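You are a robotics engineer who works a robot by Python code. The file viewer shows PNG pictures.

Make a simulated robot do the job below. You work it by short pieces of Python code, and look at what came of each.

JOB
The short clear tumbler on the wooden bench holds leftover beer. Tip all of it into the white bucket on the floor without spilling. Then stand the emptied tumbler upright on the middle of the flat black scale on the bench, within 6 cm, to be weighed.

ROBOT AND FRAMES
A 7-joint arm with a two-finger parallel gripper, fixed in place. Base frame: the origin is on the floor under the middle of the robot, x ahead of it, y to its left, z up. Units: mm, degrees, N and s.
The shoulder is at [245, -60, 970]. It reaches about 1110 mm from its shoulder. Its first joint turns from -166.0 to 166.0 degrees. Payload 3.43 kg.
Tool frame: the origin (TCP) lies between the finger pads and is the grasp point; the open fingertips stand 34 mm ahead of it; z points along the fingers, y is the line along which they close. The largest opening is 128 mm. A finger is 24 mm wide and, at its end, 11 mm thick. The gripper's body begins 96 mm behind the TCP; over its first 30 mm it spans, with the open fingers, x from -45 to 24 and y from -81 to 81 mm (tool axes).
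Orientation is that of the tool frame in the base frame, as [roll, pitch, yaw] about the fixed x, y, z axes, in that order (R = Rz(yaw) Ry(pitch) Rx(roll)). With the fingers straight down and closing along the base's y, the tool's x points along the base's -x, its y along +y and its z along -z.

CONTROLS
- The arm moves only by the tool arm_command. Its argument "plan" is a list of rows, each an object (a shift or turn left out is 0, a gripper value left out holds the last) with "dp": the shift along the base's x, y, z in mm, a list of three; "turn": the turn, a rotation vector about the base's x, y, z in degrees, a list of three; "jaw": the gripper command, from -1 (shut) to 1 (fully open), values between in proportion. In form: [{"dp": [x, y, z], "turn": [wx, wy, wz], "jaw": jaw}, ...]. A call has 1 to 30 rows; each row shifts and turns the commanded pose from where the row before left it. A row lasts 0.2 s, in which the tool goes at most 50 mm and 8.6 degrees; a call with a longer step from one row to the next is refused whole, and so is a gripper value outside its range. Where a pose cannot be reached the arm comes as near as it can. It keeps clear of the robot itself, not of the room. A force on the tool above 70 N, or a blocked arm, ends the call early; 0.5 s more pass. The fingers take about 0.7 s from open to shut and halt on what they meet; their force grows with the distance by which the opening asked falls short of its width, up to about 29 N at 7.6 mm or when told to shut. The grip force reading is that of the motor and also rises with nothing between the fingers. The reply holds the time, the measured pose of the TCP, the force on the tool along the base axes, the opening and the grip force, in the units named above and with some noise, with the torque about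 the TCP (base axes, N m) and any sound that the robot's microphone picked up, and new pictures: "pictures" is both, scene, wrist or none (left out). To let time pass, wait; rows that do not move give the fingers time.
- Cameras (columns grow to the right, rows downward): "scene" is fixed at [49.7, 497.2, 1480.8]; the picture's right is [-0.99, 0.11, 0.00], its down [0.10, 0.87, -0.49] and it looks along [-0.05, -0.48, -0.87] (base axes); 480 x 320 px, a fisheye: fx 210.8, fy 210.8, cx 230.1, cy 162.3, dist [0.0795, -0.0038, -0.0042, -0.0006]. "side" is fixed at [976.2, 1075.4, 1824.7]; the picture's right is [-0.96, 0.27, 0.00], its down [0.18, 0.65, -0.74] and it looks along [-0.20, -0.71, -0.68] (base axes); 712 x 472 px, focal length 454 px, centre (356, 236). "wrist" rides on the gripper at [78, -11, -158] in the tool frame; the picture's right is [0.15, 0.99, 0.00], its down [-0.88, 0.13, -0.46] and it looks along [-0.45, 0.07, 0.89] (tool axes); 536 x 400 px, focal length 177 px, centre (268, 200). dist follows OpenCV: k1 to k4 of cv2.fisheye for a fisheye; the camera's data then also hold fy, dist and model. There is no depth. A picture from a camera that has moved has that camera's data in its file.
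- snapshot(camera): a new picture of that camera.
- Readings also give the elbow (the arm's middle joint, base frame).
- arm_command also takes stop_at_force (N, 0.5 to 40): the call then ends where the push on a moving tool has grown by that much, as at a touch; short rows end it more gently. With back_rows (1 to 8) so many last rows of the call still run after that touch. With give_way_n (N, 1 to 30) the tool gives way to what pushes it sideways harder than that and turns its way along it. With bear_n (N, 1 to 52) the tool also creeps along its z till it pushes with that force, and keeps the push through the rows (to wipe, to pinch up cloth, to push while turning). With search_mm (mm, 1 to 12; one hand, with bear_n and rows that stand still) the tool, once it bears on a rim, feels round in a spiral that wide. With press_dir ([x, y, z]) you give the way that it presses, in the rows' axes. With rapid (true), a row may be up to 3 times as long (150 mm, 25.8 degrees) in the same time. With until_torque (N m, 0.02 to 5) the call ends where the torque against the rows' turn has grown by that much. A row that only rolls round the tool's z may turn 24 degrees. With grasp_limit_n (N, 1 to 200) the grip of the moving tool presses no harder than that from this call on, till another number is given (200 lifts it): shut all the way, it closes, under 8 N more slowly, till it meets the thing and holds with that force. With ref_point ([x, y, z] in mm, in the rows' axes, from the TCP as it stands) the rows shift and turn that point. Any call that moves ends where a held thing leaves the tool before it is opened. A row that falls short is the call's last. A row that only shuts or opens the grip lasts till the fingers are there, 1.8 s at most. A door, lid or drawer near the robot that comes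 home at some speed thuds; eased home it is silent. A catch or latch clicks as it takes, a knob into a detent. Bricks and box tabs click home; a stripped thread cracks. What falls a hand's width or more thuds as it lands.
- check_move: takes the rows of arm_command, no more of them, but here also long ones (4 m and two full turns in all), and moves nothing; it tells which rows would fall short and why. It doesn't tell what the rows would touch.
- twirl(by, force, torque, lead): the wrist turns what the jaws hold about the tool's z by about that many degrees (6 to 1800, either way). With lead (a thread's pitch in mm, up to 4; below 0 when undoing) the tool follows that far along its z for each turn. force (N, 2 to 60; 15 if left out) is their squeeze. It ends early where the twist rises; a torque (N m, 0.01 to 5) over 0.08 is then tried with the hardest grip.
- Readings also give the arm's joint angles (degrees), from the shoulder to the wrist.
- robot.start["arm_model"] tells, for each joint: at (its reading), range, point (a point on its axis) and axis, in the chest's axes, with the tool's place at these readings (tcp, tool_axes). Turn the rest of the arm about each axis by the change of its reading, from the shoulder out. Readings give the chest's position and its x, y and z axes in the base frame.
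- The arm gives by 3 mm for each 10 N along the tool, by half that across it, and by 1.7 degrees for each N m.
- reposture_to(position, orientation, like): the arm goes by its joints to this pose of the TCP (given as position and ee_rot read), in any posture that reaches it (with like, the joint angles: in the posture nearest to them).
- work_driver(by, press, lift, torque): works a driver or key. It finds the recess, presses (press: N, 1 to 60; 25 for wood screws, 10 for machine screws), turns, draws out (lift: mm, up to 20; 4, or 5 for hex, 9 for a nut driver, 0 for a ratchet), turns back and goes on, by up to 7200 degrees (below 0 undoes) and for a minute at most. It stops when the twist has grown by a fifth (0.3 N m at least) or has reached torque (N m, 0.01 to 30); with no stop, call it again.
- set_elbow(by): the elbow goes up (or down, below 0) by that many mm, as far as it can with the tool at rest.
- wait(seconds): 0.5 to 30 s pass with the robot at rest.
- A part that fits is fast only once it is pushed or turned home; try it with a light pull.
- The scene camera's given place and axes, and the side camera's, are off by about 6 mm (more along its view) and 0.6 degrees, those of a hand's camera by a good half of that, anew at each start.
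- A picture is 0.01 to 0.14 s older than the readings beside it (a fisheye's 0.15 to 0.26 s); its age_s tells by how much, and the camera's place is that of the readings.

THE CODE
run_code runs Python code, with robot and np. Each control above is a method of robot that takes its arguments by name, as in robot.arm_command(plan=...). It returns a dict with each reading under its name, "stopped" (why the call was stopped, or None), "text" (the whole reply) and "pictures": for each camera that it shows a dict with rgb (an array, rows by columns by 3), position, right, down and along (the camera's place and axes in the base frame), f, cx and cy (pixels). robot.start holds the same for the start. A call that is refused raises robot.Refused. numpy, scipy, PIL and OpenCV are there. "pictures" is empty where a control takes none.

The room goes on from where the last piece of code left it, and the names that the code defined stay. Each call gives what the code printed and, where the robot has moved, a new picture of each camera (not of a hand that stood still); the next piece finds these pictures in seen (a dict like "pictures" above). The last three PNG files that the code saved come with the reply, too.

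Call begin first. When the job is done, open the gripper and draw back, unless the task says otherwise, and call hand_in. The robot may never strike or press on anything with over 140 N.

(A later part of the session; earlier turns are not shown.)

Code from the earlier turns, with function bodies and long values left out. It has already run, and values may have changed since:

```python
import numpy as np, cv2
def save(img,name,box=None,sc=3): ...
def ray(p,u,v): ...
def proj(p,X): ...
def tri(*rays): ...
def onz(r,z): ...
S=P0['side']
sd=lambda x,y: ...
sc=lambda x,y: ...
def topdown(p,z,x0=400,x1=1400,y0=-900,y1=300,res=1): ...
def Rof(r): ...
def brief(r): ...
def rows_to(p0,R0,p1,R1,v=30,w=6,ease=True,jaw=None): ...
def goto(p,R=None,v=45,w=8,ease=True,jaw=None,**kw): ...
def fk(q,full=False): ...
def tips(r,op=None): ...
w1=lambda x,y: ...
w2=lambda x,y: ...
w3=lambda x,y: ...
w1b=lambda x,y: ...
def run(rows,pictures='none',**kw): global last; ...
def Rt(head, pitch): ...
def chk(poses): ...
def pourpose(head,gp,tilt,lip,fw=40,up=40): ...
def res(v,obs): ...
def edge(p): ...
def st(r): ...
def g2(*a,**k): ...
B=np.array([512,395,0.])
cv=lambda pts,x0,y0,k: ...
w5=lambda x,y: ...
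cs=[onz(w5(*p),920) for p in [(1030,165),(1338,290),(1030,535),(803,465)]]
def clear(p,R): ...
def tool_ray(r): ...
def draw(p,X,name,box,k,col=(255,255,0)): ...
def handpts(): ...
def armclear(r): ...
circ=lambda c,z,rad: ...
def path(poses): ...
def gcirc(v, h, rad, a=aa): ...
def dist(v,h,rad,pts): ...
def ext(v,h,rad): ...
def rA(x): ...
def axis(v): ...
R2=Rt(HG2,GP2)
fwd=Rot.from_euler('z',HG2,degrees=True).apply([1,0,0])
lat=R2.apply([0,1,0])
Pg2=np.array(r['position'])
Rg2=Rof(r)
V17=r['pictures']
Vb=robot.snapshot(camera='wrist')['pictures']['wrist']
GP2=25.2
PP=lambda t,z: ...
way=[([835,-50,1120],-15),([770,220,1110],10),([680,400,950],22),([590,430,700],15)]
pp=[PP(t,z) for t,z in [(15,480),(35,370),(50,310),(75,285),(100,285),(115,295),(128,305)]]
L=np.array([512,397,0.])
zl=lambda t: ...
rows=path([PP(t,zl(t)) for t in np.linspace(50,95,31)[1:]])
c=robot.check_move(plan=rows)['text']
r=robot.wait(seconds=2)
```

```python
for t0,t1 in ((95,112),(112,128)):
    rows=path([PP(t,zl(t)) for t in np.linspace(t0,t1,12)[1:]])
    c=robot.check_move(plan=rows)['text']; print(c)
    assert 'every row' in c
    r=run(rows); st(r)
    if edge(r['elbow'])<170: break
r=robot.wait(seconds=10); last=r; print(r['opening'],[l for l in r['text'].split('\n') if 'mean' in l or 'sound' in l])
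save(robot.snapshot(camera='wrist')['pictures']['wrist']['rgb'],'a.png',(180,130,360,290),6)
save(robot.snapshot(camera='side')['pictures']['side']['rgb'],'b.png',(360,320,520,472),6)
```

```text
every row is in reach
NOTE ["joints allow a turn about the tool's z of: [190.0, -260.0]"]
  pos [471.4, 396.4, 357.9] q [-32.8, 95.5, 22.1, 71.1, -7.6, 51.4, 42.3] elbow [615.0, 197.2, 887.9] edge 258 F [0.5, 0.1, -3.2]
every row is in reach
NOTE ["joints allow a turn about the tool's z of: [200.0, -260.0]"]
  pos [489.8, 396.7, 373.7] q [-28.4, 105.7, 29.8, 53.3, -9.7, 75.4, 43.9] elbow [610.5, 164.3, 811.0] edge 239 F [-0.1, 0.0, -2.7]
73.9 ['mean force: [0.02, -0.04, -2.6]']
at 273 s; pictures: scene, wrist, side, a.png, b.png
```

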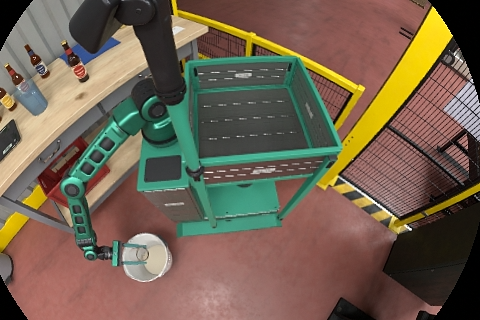

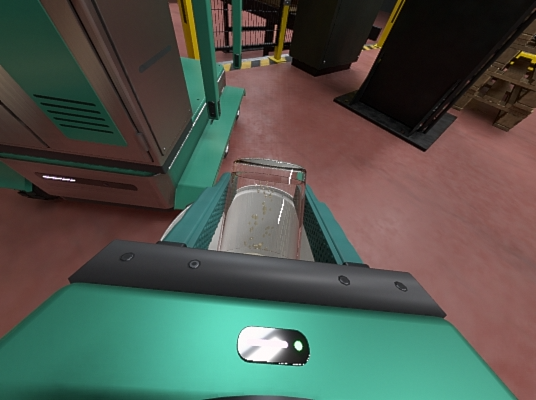

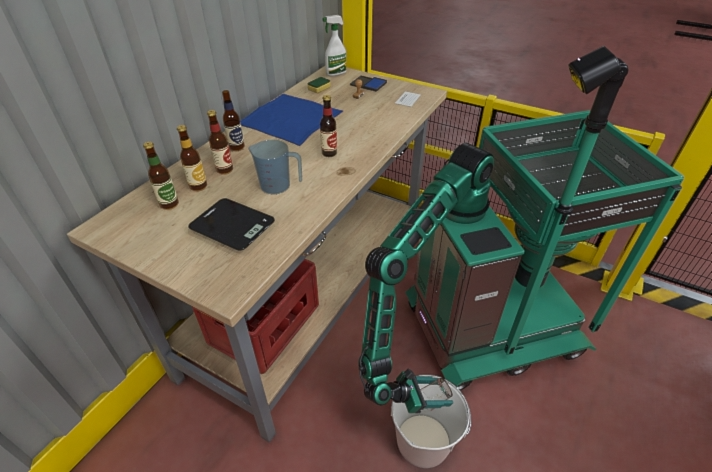

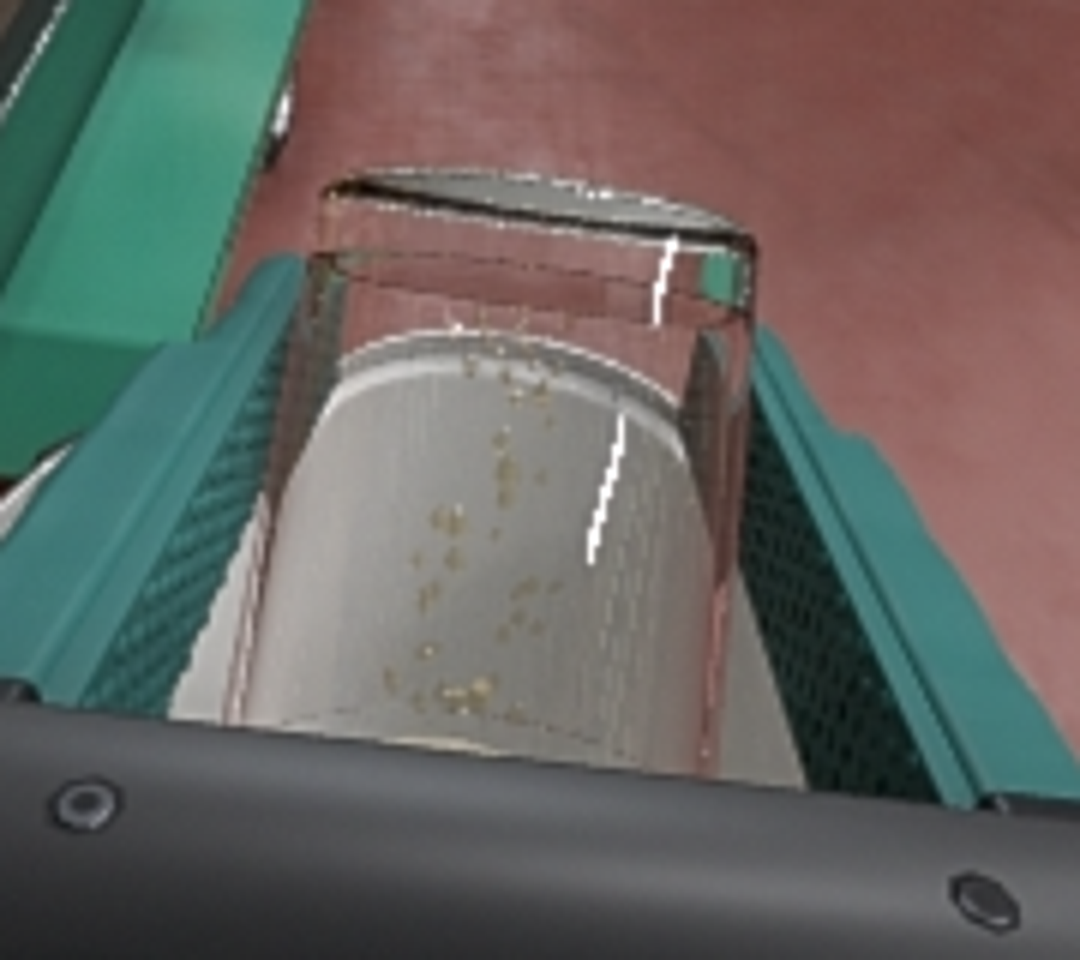

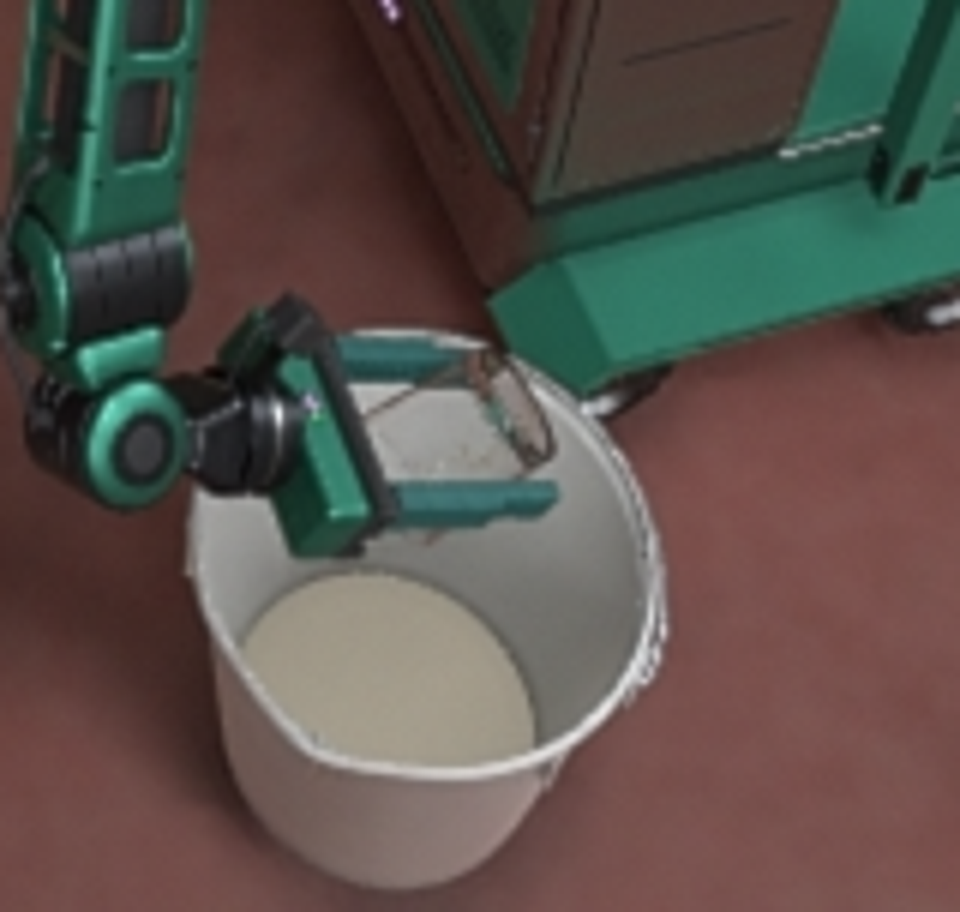

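```python
r=robot.wait(seconds=12); last=r
save(robot.snapshot(camera='wrist')['pictures']['wrist']['rgb'],'a.png',(180,130,360,290),6)
rows=path([PP(t,zl(t)+8) for t in np.linspace(128,50,28)[1:]])
c=robot.check_move(plan=rows)['text']; print(c)
assert 'every row' in c
r=run(rows,pictures='both'); st(r)
r=g2(*PP(35,380),v=14,w=3)
r=g2(*PP(15,480),v=14,w=3,pictures='both')
r=robot.wait(seconds=2); last=r; print(r['opening'],[l for l in r['text'].split('\n') if 'mean' in l or 'sound' in l])
save(robot.snapshot(camera='wrist')['pictures']['wrist']['rgb'],'b.png',(180,130,360,290),6)
way=[([590,430,700],15),([680,400,950],22),([800,230,1110],5),([1000,10,1090],-25)]
SC=np.array([1060,-41,920.])
print(chk([(p,Rt(h,GP2)) for p,h in way]+[(SC+[0,0,30],Rt(-25,GP2))]))
```

```text
every row is in reach
NOTE ["joints allow a turn about the tool's z of: [130.0, -240.0]"]
  pos [438.5, 398.4, 311.2] q [-66.2, 87.4, 15.5, 96.9, 30.3, -9.4, 69.9] elbow [418.8, 361.2, 952.6] edge 514 F [0.2, -0.1, -3.2]
  pos [442.4, 395.1, 354.2] q [-75.7, 86.3, 15.3, 100.2, 46.1, -11.5, 82.8] elbow [347.8, 386.9, 958.5] edge 583 F [-0.9, 0.3, -2.3]
  pos [457.1, 398.0, 431.6] q [-86.3, 85.6, 13.5, 101.3, 64.3, -5.3, 94.4] elbow [264.8, 396.7, 964.8] edge 650 F [-0.4, 0.2, -3.8]
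73.9 ['mean force: [-0.11, 0.05, -2.57]']
every row is in reach
at 297 s; pictures: scene, wrist, side, a.png, b.png
```

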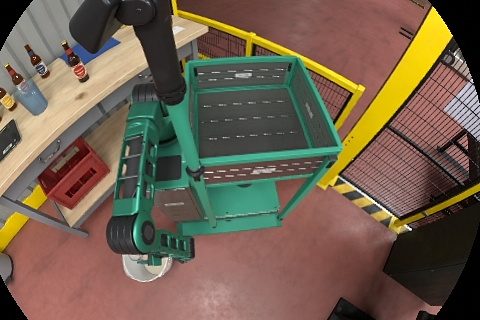

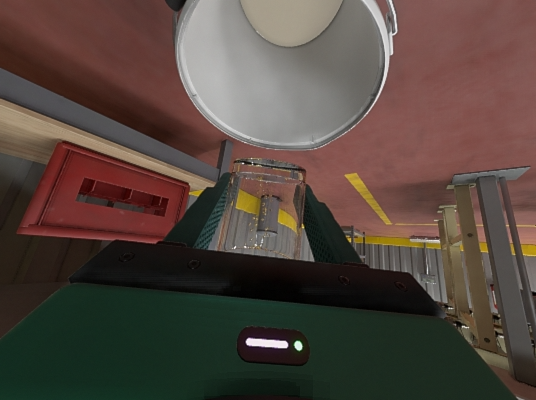

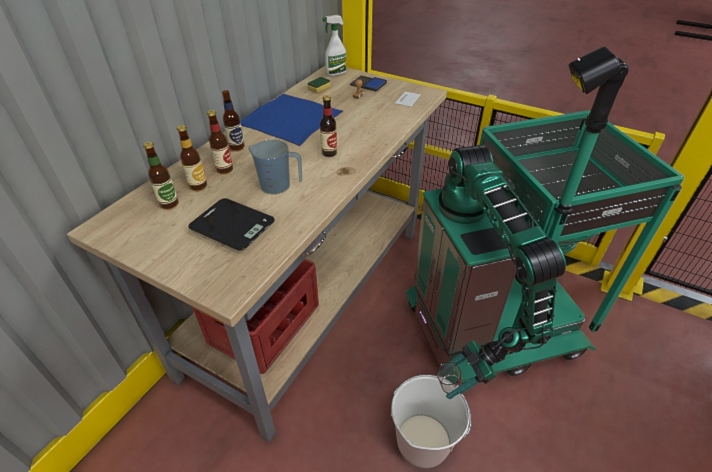

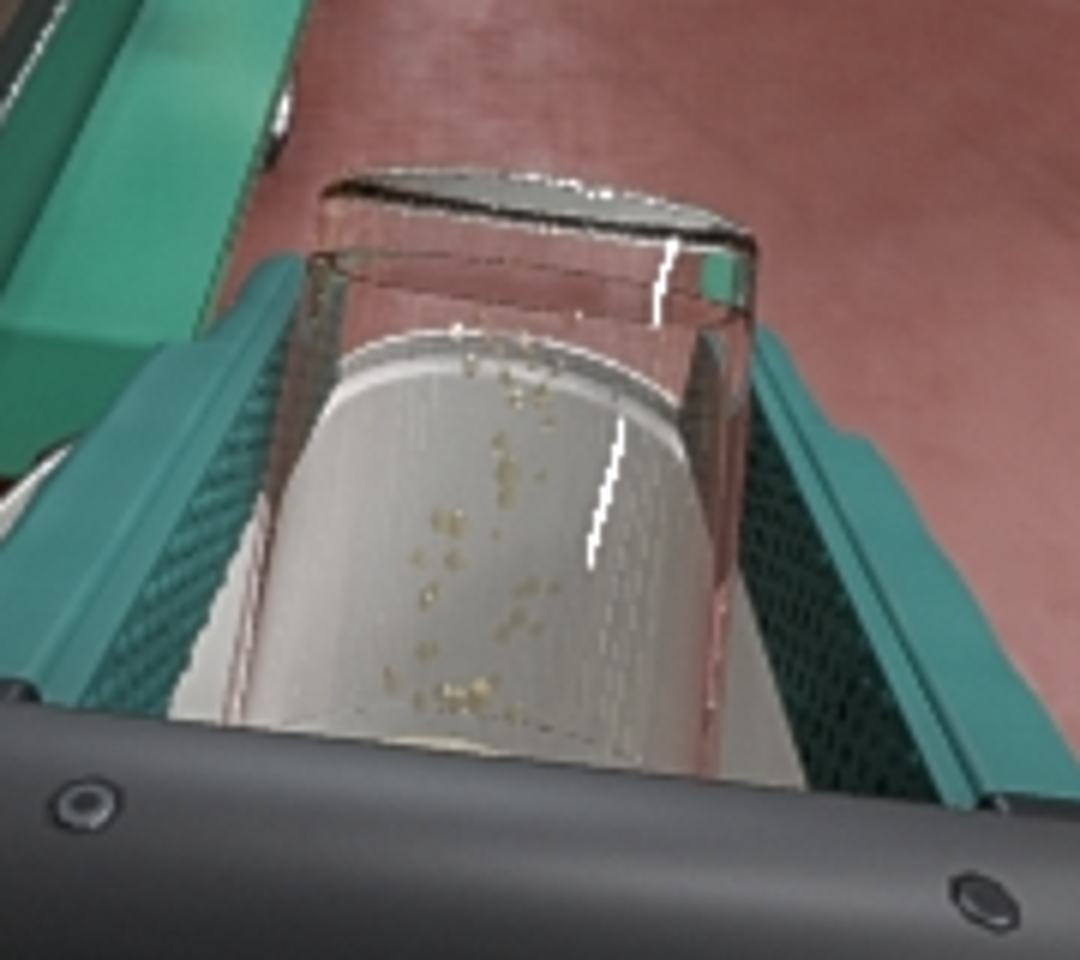

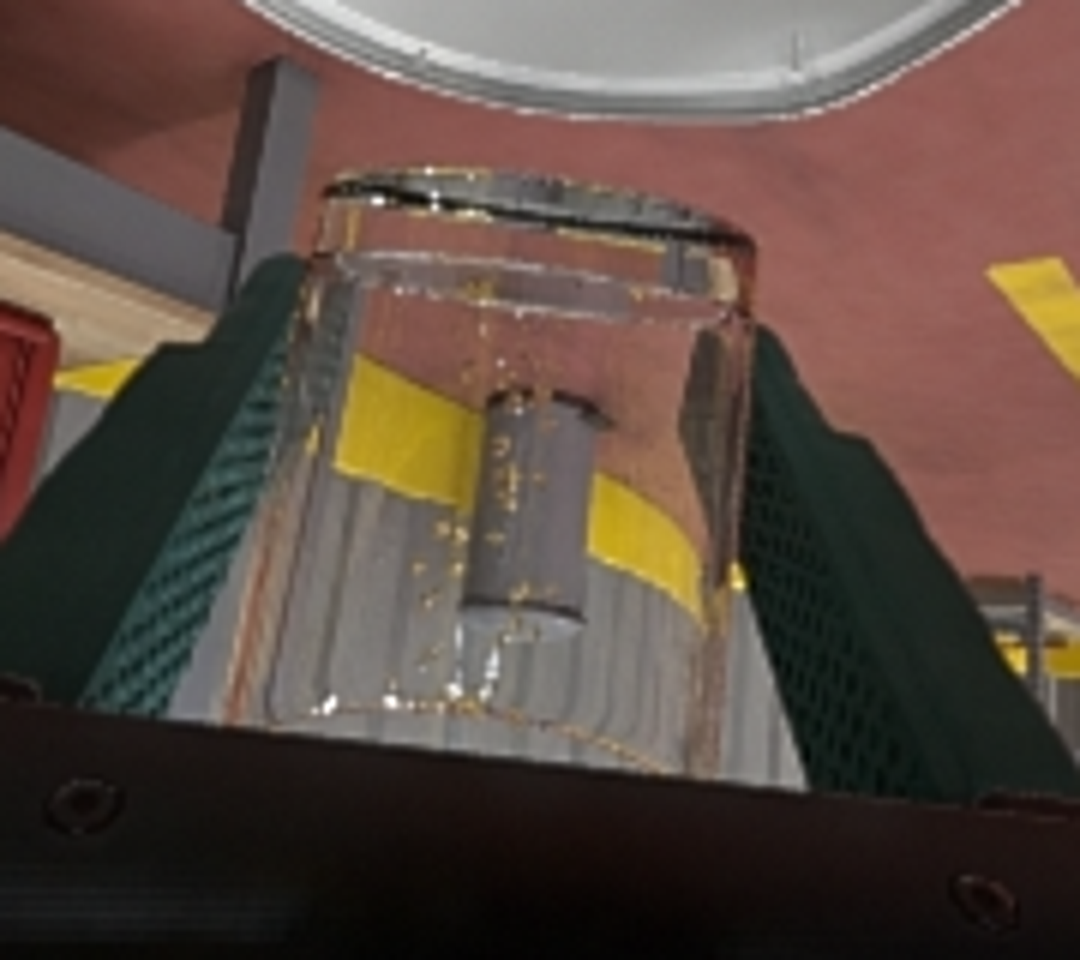

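```python
for p,h in way:
    r=g2(p,Rt(h,GP2),v=25,w=4,pictures='both')
V18=r['pictures']
draw(V18['wrist'],np.vstack([np.array(cs),[SC],circ(SC,920,35)]),'a.png',(100,0,440,260),3)
R3=Rt(-25,GP2)
r=g2(SC+[0,0,30+35],R3,v=12,pictures='both'); V19=r['pictures']
draw(V19['wrist'],np.vstack([np.array(cs),[SC],circ(SC,920,35)]),'b.png',(100,40,440,300),3)
save(robot.snapshot(camera='side')['pictures']['side']['rgb'],'c.png',(170,140,340,280),6)
```

```text
pos [589.2, 430.1, 700.7] q [-82.3, 59.4, 4.1, 123.0, 68.6, -19.5, 83.5] elbow [298.5, 351.3, 1164.7] edge 594 F [-0.8, 0.0, -2.6]
  pos [679.8, 398.5, 950.2] q [-65.9, 22.0, 3.9, 129.7, 46.9, -20.5, 43.2] elbow [328.0, 131.2, 1378.5] edge 421 F [0.3, -0.1, -2.0]
  pos [799.7, 231.0, 1109.8] q [-51.6, 4.1, -3.6, 122.6, 37.9, -3.9, 23.9] elbow [292.3, -3.9, 1423.7] edge 354 F [1.2, 0.0, -2.2]
  pos [999.4, 10.2, 1089.2] q [-35.8, 22.8, -17.5, 100.7, 35.7, 3.7, 26.9] elbow [425.0, 55.5, 1376.2] edge 298 F [0.0, 0.2, -2.8]
  pos [1059.7, -42.1, 985.4] q [-27.6, 34.3, -17.9, 98.8, 28.5, -6.1, 31.1] elbow [509.2, 64.3, 1325.2] edge 243 F [-0.7, -0.6, -2.2]
at 317 s; pictures: scene, wrist, side, a.png, b.png, c.png
```

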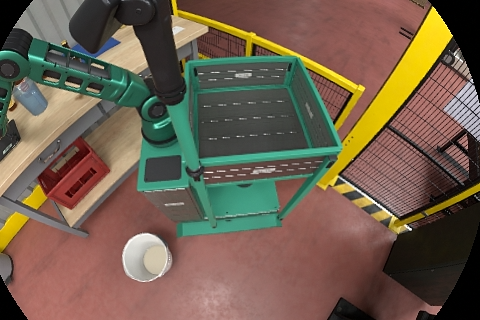

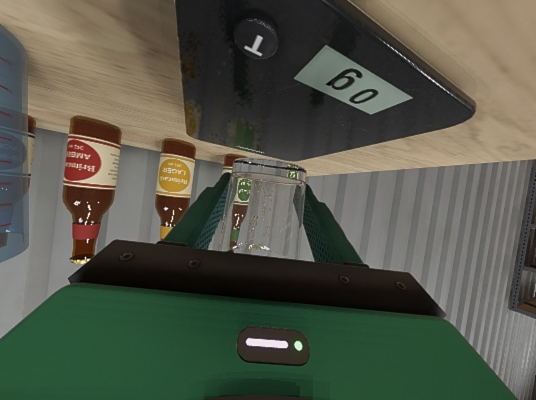

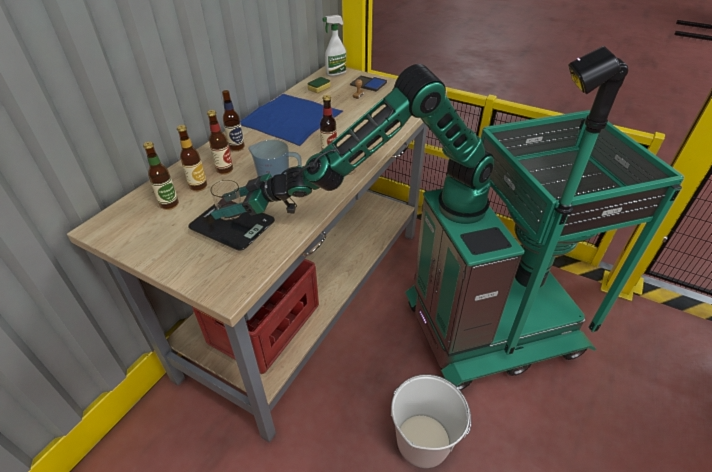

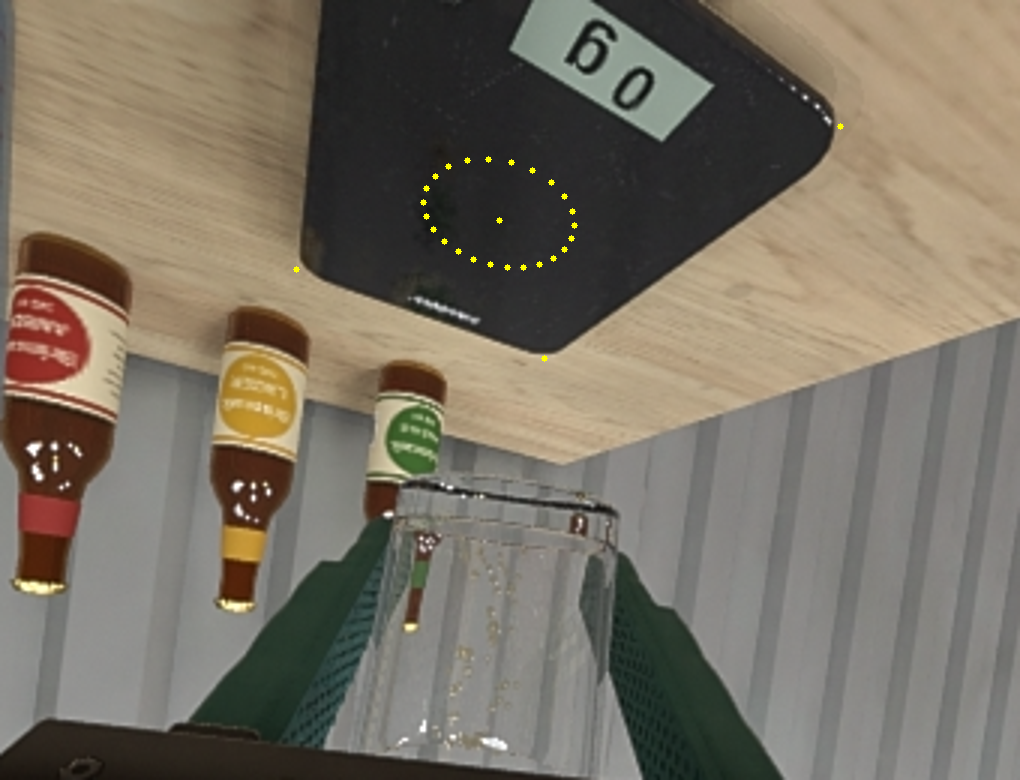

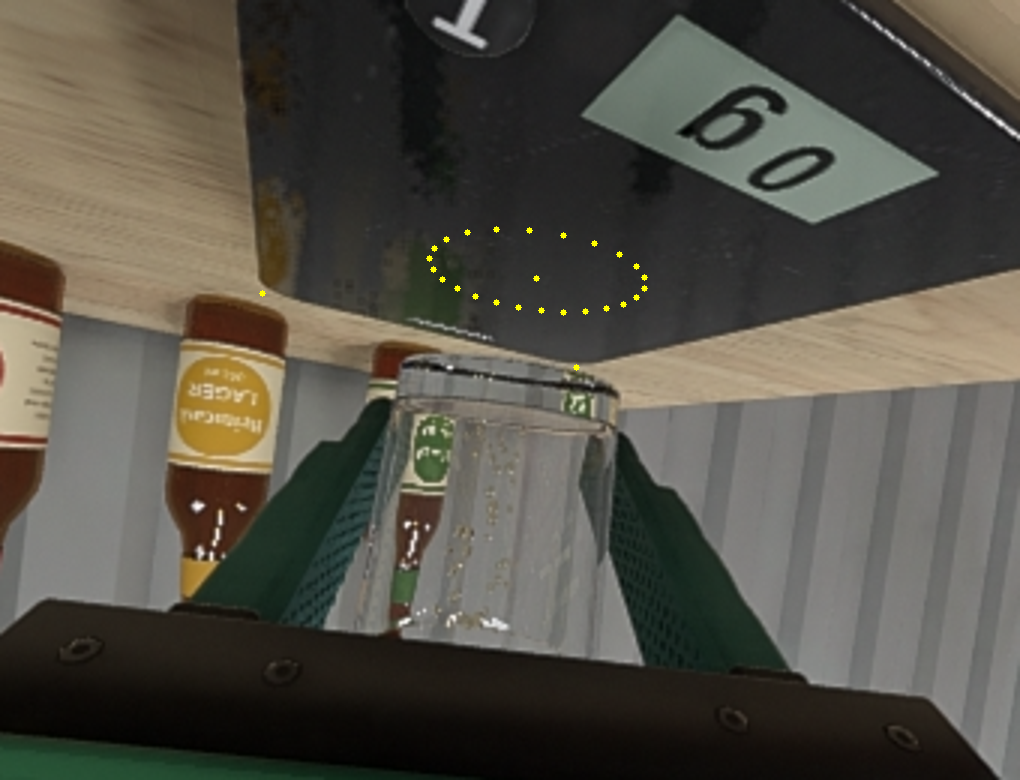

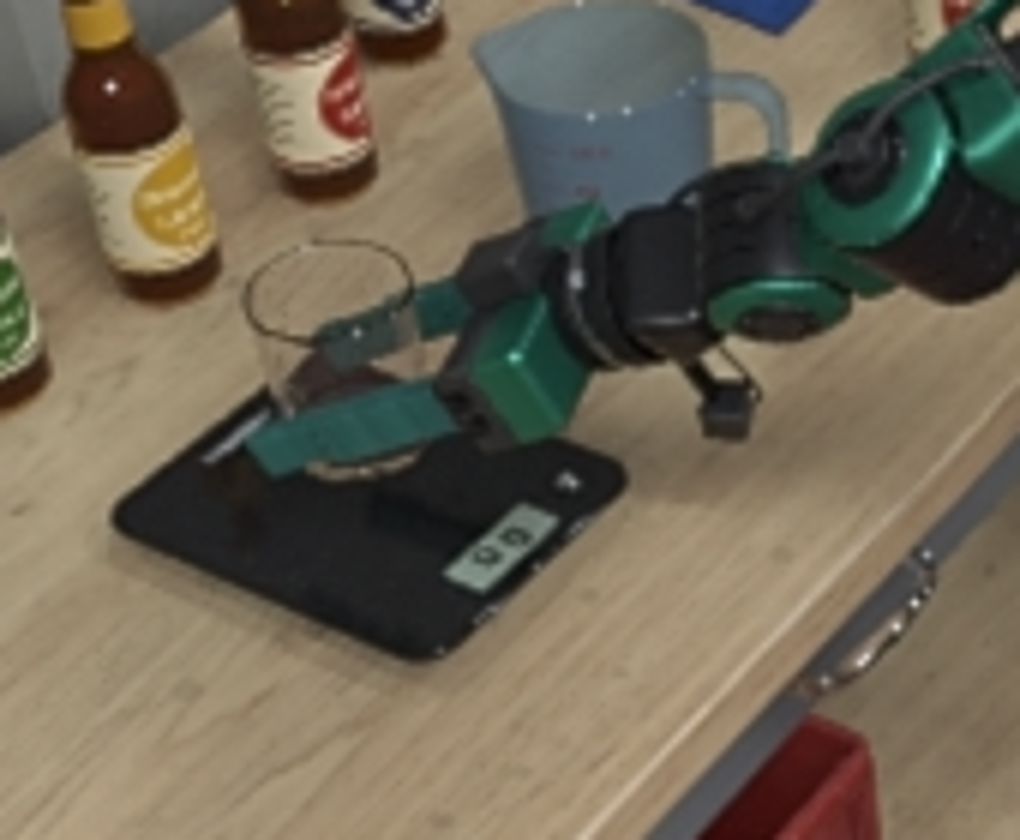

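```python
r=g2(SC+[1,-1,30+12],R3,v=5)
r=run([dict(dp=[0,0,-1.0])]*24,stop_at_force=3,pictures='both'); brief(r)
r=robot.wait(seconds=1.5); last=r; print(r['position'],[l for l in r['text'].split('\n') if 'mean' in l or 'sound' in l])
save(robot.snapshot(camera='side')['pictures']['side']['rgb'],'c.png',(170,140,340,280),6)
```

```text
pos [1060.7, -41.9, 962.6] q [-27.4, 36.3, -17.5, 99.2, 29.3, -7.7, 33.0] elbow [516.1, 66.1, 1315.5] edge 240 F [-0.4, 0.2, -3.1]
NOTE ["joints allow a turn about the tool's z of: [150.0, -260.0]", "stopped in row 13: the force on the tool changed by as much as was asked; the commanded pose now lies on the row's line, as far along as the tool got"]
STOP stopped in row 13: the force on the tool changed by as much as was asked; the commanded pose now lies on the row's line, as far along as the tool got
{'stopped': "stopped in row 13: the force on the tool changed by as much as was asked; the commanded pose now lies on the row's line, as far along as the tool got", 'clock': 321.8, 'position': [1060.3, -42.1, 952.8], 'ee_rot': [179.7, 64.8, 154.3], 'ft_force': [0.2, -1.0, -1.1], 'wrist_torque': [0.03, -0.01, -0.02], 'opening': 73.9, 'grasp_force': 27.6, 'joint angles': [-28.1, 37.3, -18.6, 99.5, 28.8, -8.4, 34.2], 'elbow': [523.9, 72.3, 1307.9]}
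[1060.5, -42.1, 952.9] ['mean force: [0.05, 0.11, -2.3]']
at 323 s; pictures: scene, wrist, side, c.png
```

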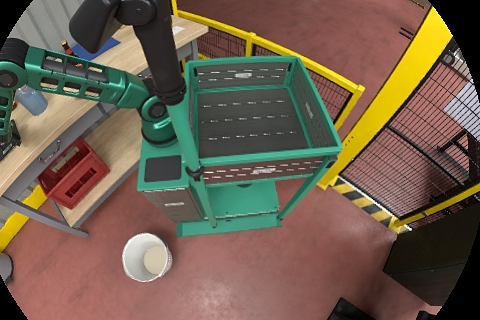

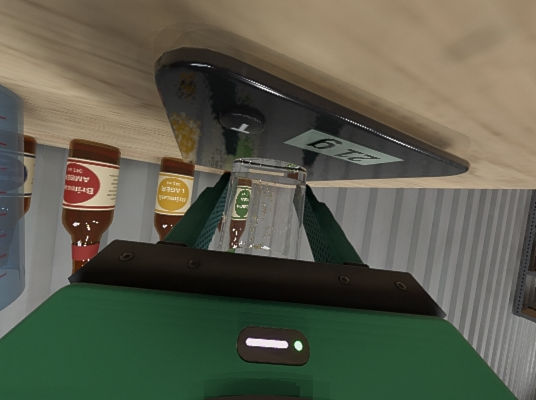

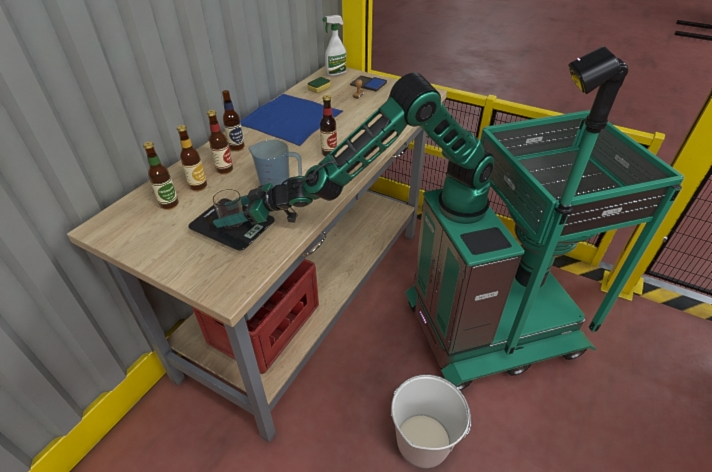

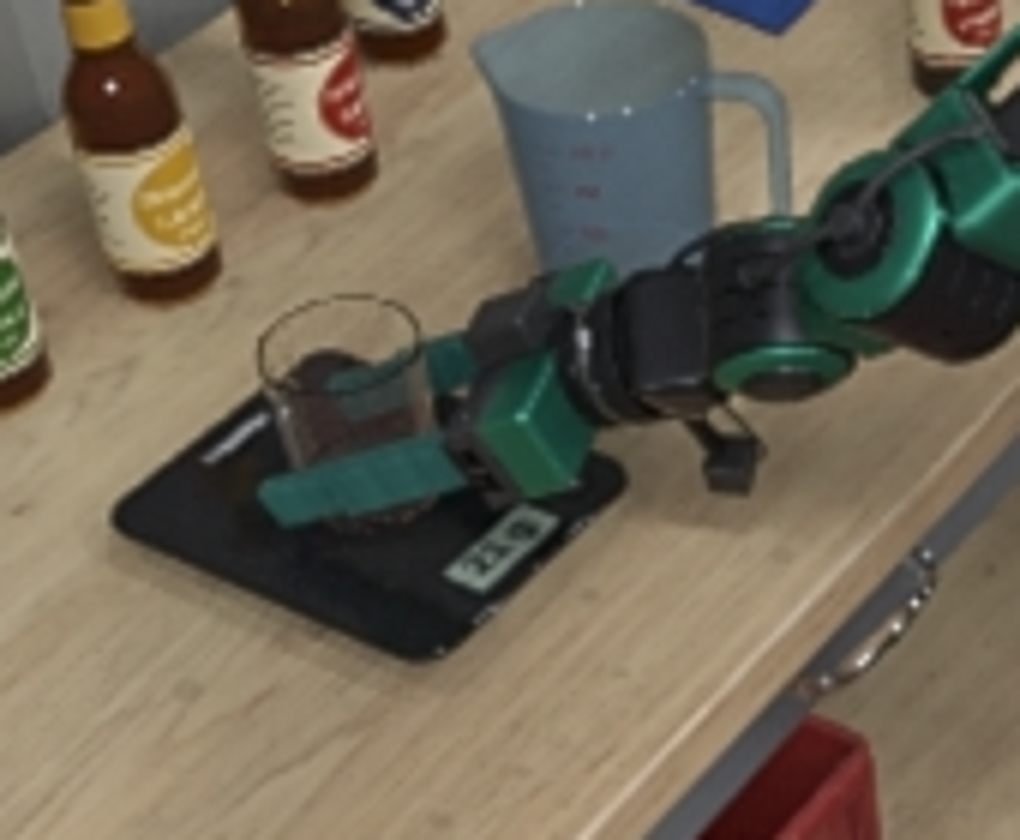

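```python
r=run([dict(dp=[0,0,-0.45])]*2+[{}]*5); print(r['position'])
r=run([dict(jaw=j) for j in (0.1,0.1,0.1,0.16,0.16,0.22,0.22,0.3,0.4,0.55,0.7,0.85,1,1,1)],pictures='both'); brief(r)
save(r['pictures']['wrist']['rgb'],'a.png',(100,40,440,300),3)
assert r['opening']>120
Pn=np.array(r['position'])
r=g2(Pn-fwd*90+[0,0,55],None,v=8)
r=g2(Pn-fwd*190+[0,0,200],Rt(-25,45),v=20,w=3,pictures='both'); V20=r['pictures']
save(np.rot90(V20['wrist']['rgb'],2),'b.png',(100,150,440,400),3)
save(robot.snapshot(camera='side')['pictures']['side']['rgb'],'c.png',(130,60,370,260),5)
```

```text
NOTE ['mean force: [0.21, -0.47, 1.39]', "joints allow a turn about the tool's z of: [150.0, -260.0]"]
[1060.8, -42.1, 952.8]
NOTE ['mean force: [0.28, -0.18, 0.49]', "joints allow a turn about the tool's z of: [150.0, -260.0]"]
{'stopped': None, 'clock': 329.0, 'position': [1061.1, -41.6, 951.9], 'ee_rot': [179.8, 64.7, 154.5], 'ft_force': [-0.2, -0.5, -0.8], 'wrist_torque': [0.0, 0.01, 0.01], 'opening': 128.0, 'grasp_force': 0.0, 'joint angles': [-28.0, 37.3, -18.5, 99.4, 28.6, -8.2, 33.9], 'elbow': [523.0, 73.4, 1310.8]}
  pos [979.3, -4.0, 1005.9] q [-35.2, 26.4, -17.0, 109.7, 36.0, -6.0, 35.2] elbow [446.3, 66.9, 1361.2] edge 291 F [-0.9, 0.6, -0.1]
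  pos [889.7, 39.1, 1150.9] q [-39.0, 9.5, -14.2, 98.4, 38.3, 32.8, 18.0] elbow [339.7, 2.1, 1415.3] edge 323 F [0.0, 0.4, 0.5]
at 337 s; pictures: scene, wrist, side, a.png, b.png, c.png
```

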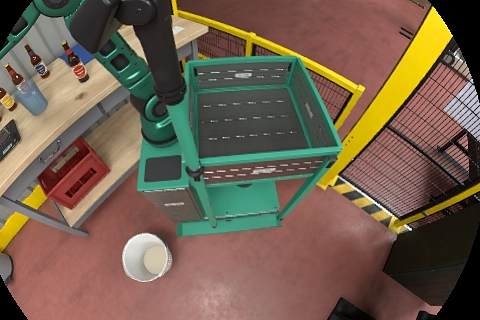

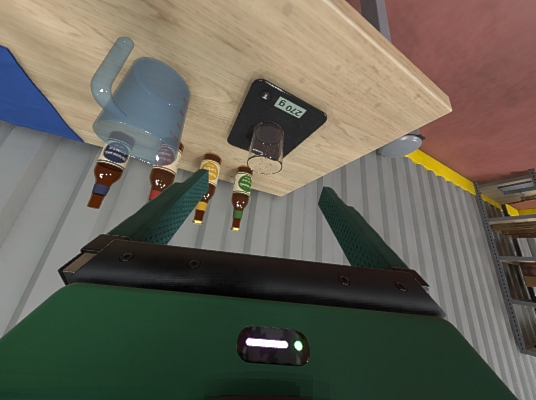

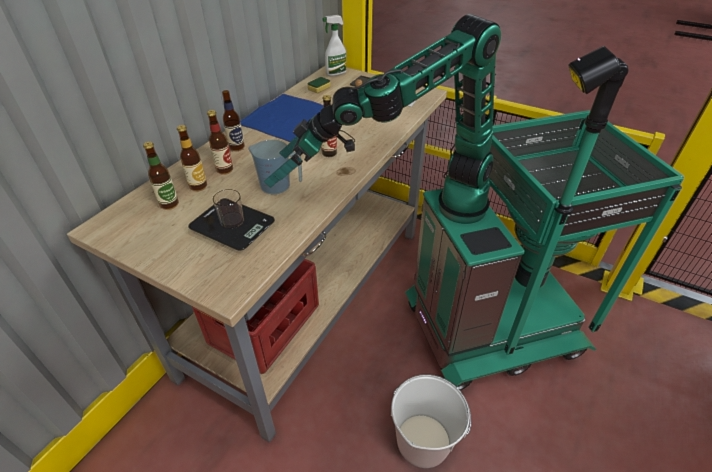

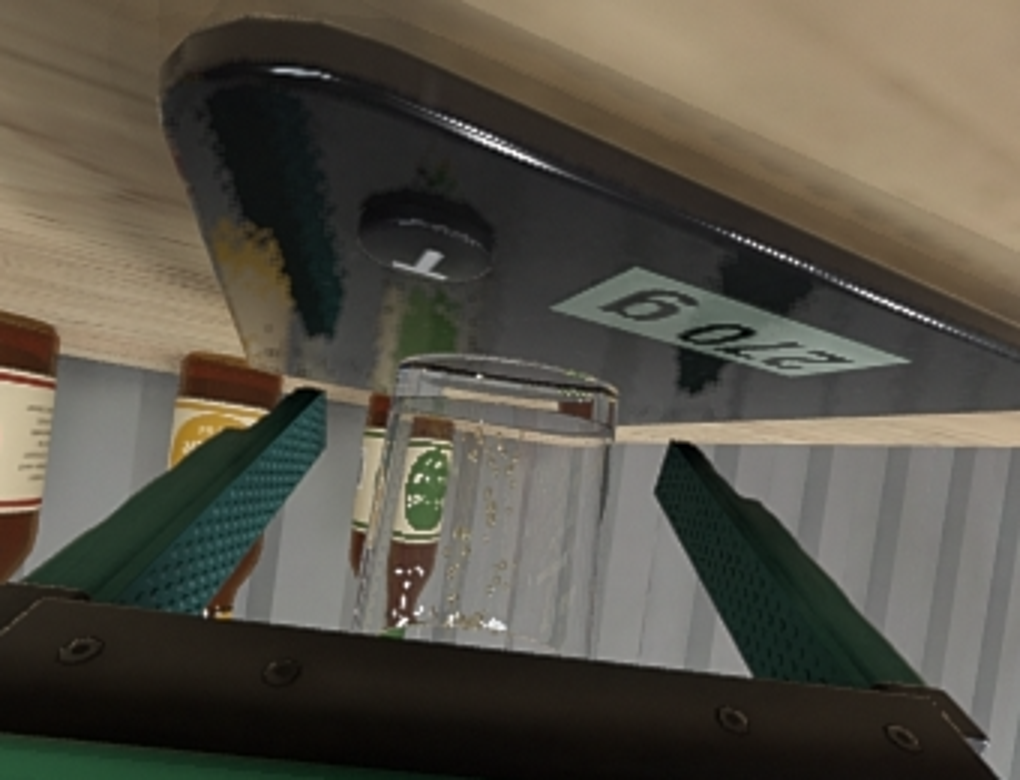

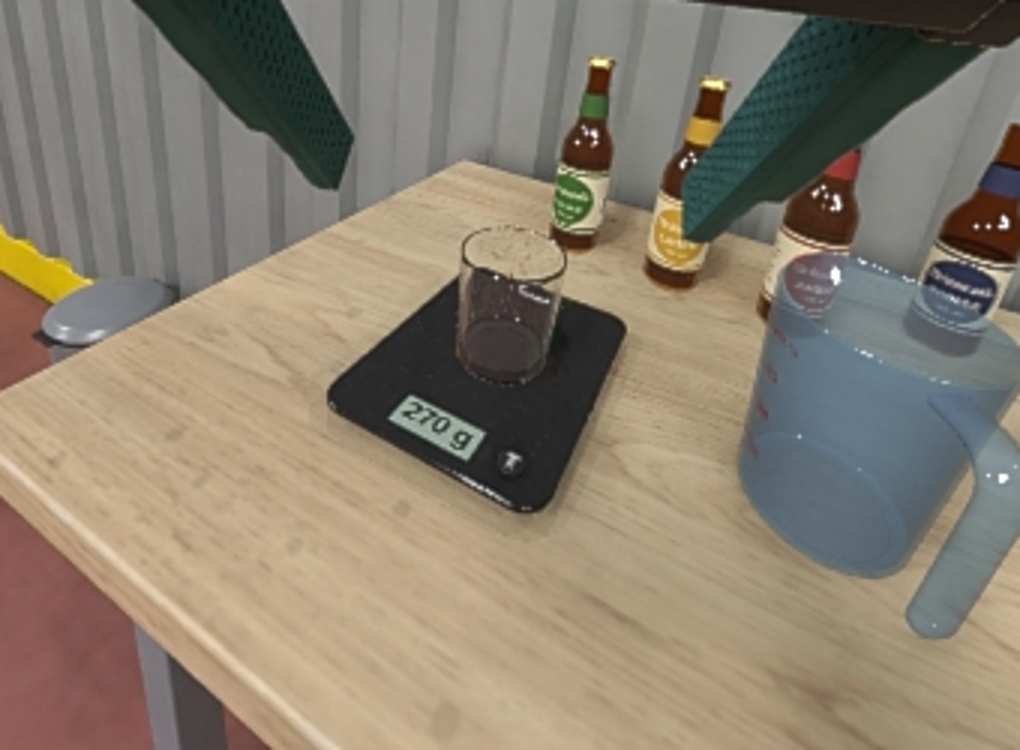

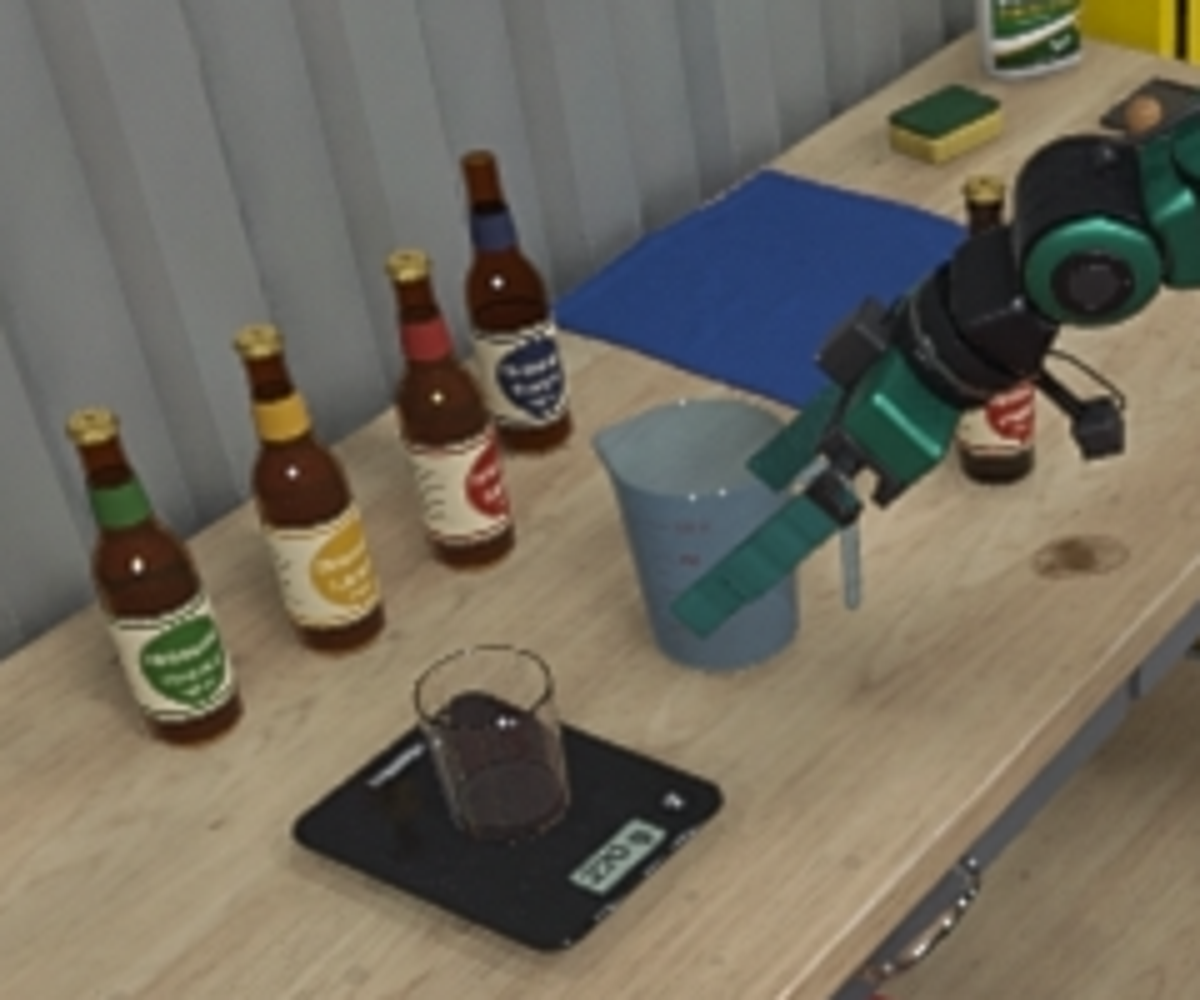

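```python
wr=lambda x,y: ray(V20['wrist'],535-(100+x/3-.5),399-(150+y/3-.5))
cor=[onz(wr(*p),921) for p in [(322,398),(535,518),(632,322),(473,262)]]
print('scale middle from two seen diagonal corners',(cor[0]+cor[2])/2,'glass base',onz(wr(504,352),921),'rim',onz(wr(513,252),1013))
r=g2([760,80,1220],Rt(-15,55),v=25,w=4); r=robot.wait(seconds=2); last=r
Sn=robot.snapshot(camera='side')['pictures']['side']['rgb']
d=np.abs(cv2.GaussianBlur(Sn.astype(float),(3,3),0)-cv2.GaussianBlur(S['rgb'].astype(float),(3,3),0)).max(2)
save(np.clip(d*5,0,255),'a.png',None,1.6)
save(Sn,'b.png',(330,320,530,472),5)
```

```text
scale middle from two seen diagonal corners [1058.85  -44.95  921.  ] glass base [1061.   -49.7  921. ] rim [1060.8  -46.5 1013. ]
  pos [759.2, 80.3, 1220.1] q [-44.0, -3.5, -7.9, 98.5, 46.7, 50.8, 5.6] elbow [260.3, -54.9, 1424.4] edge 342 F [0.2, 0.5, 0.3]
at 341 s; pictures: scene, wrist, side, a.png, b.png
```

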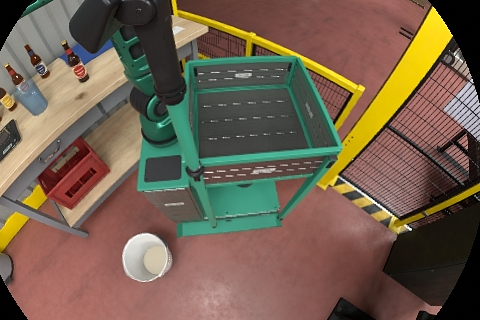

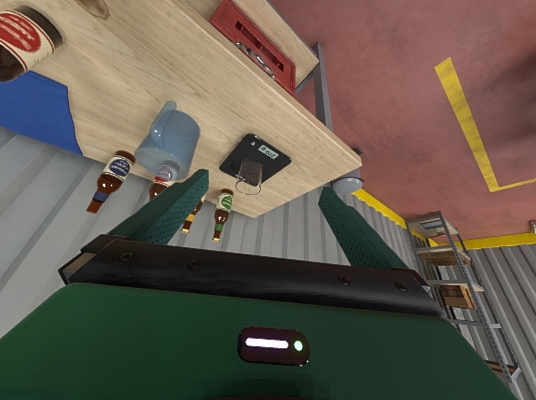

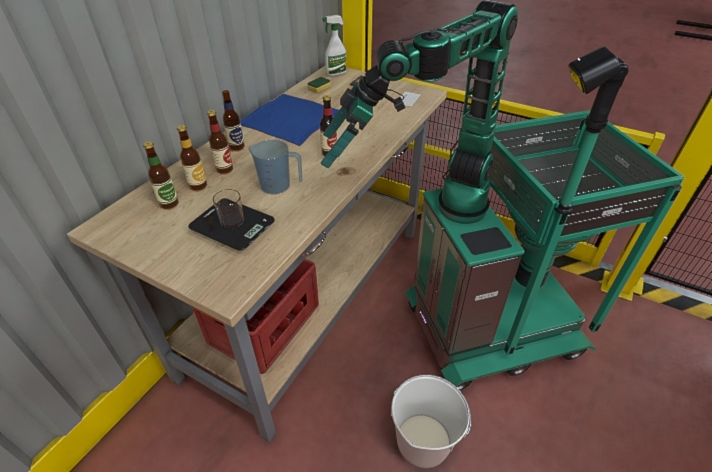

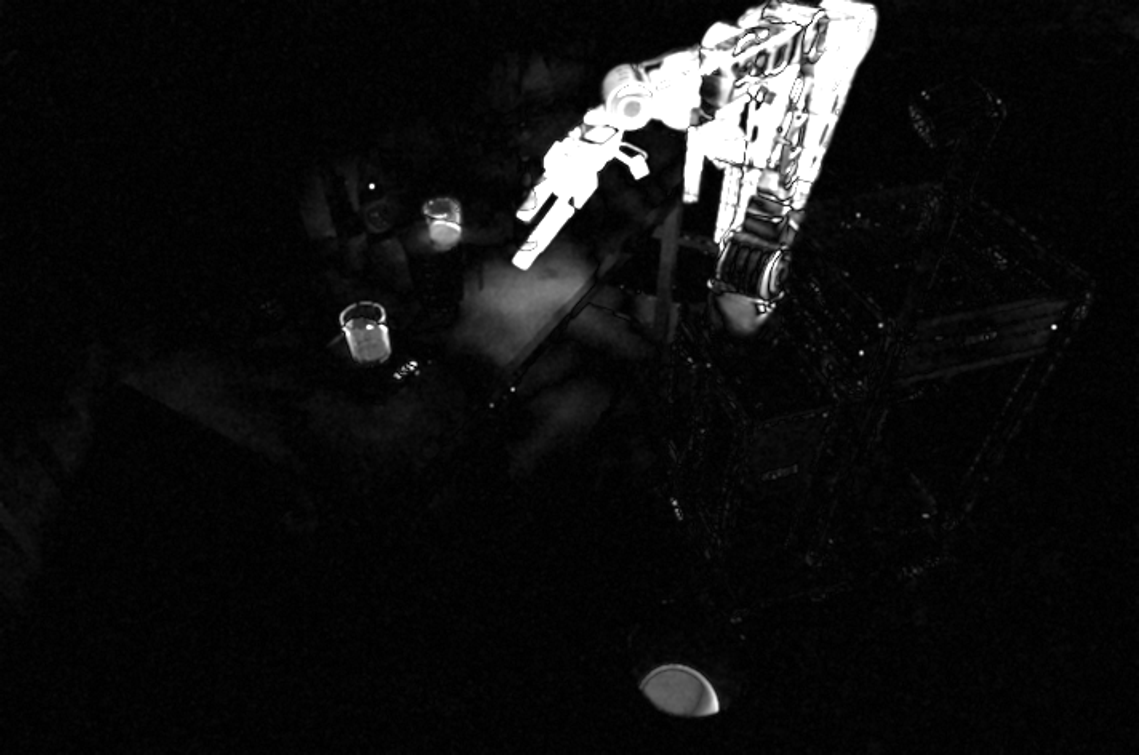

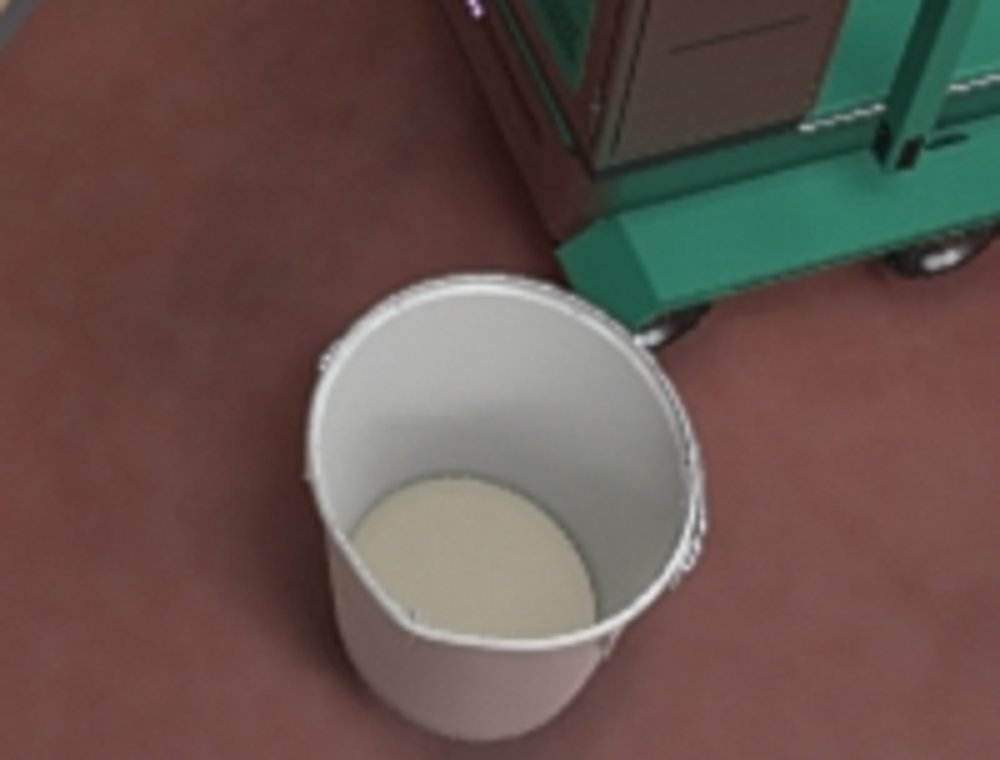

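Request:
hand_in()

```text
Handed in.
```

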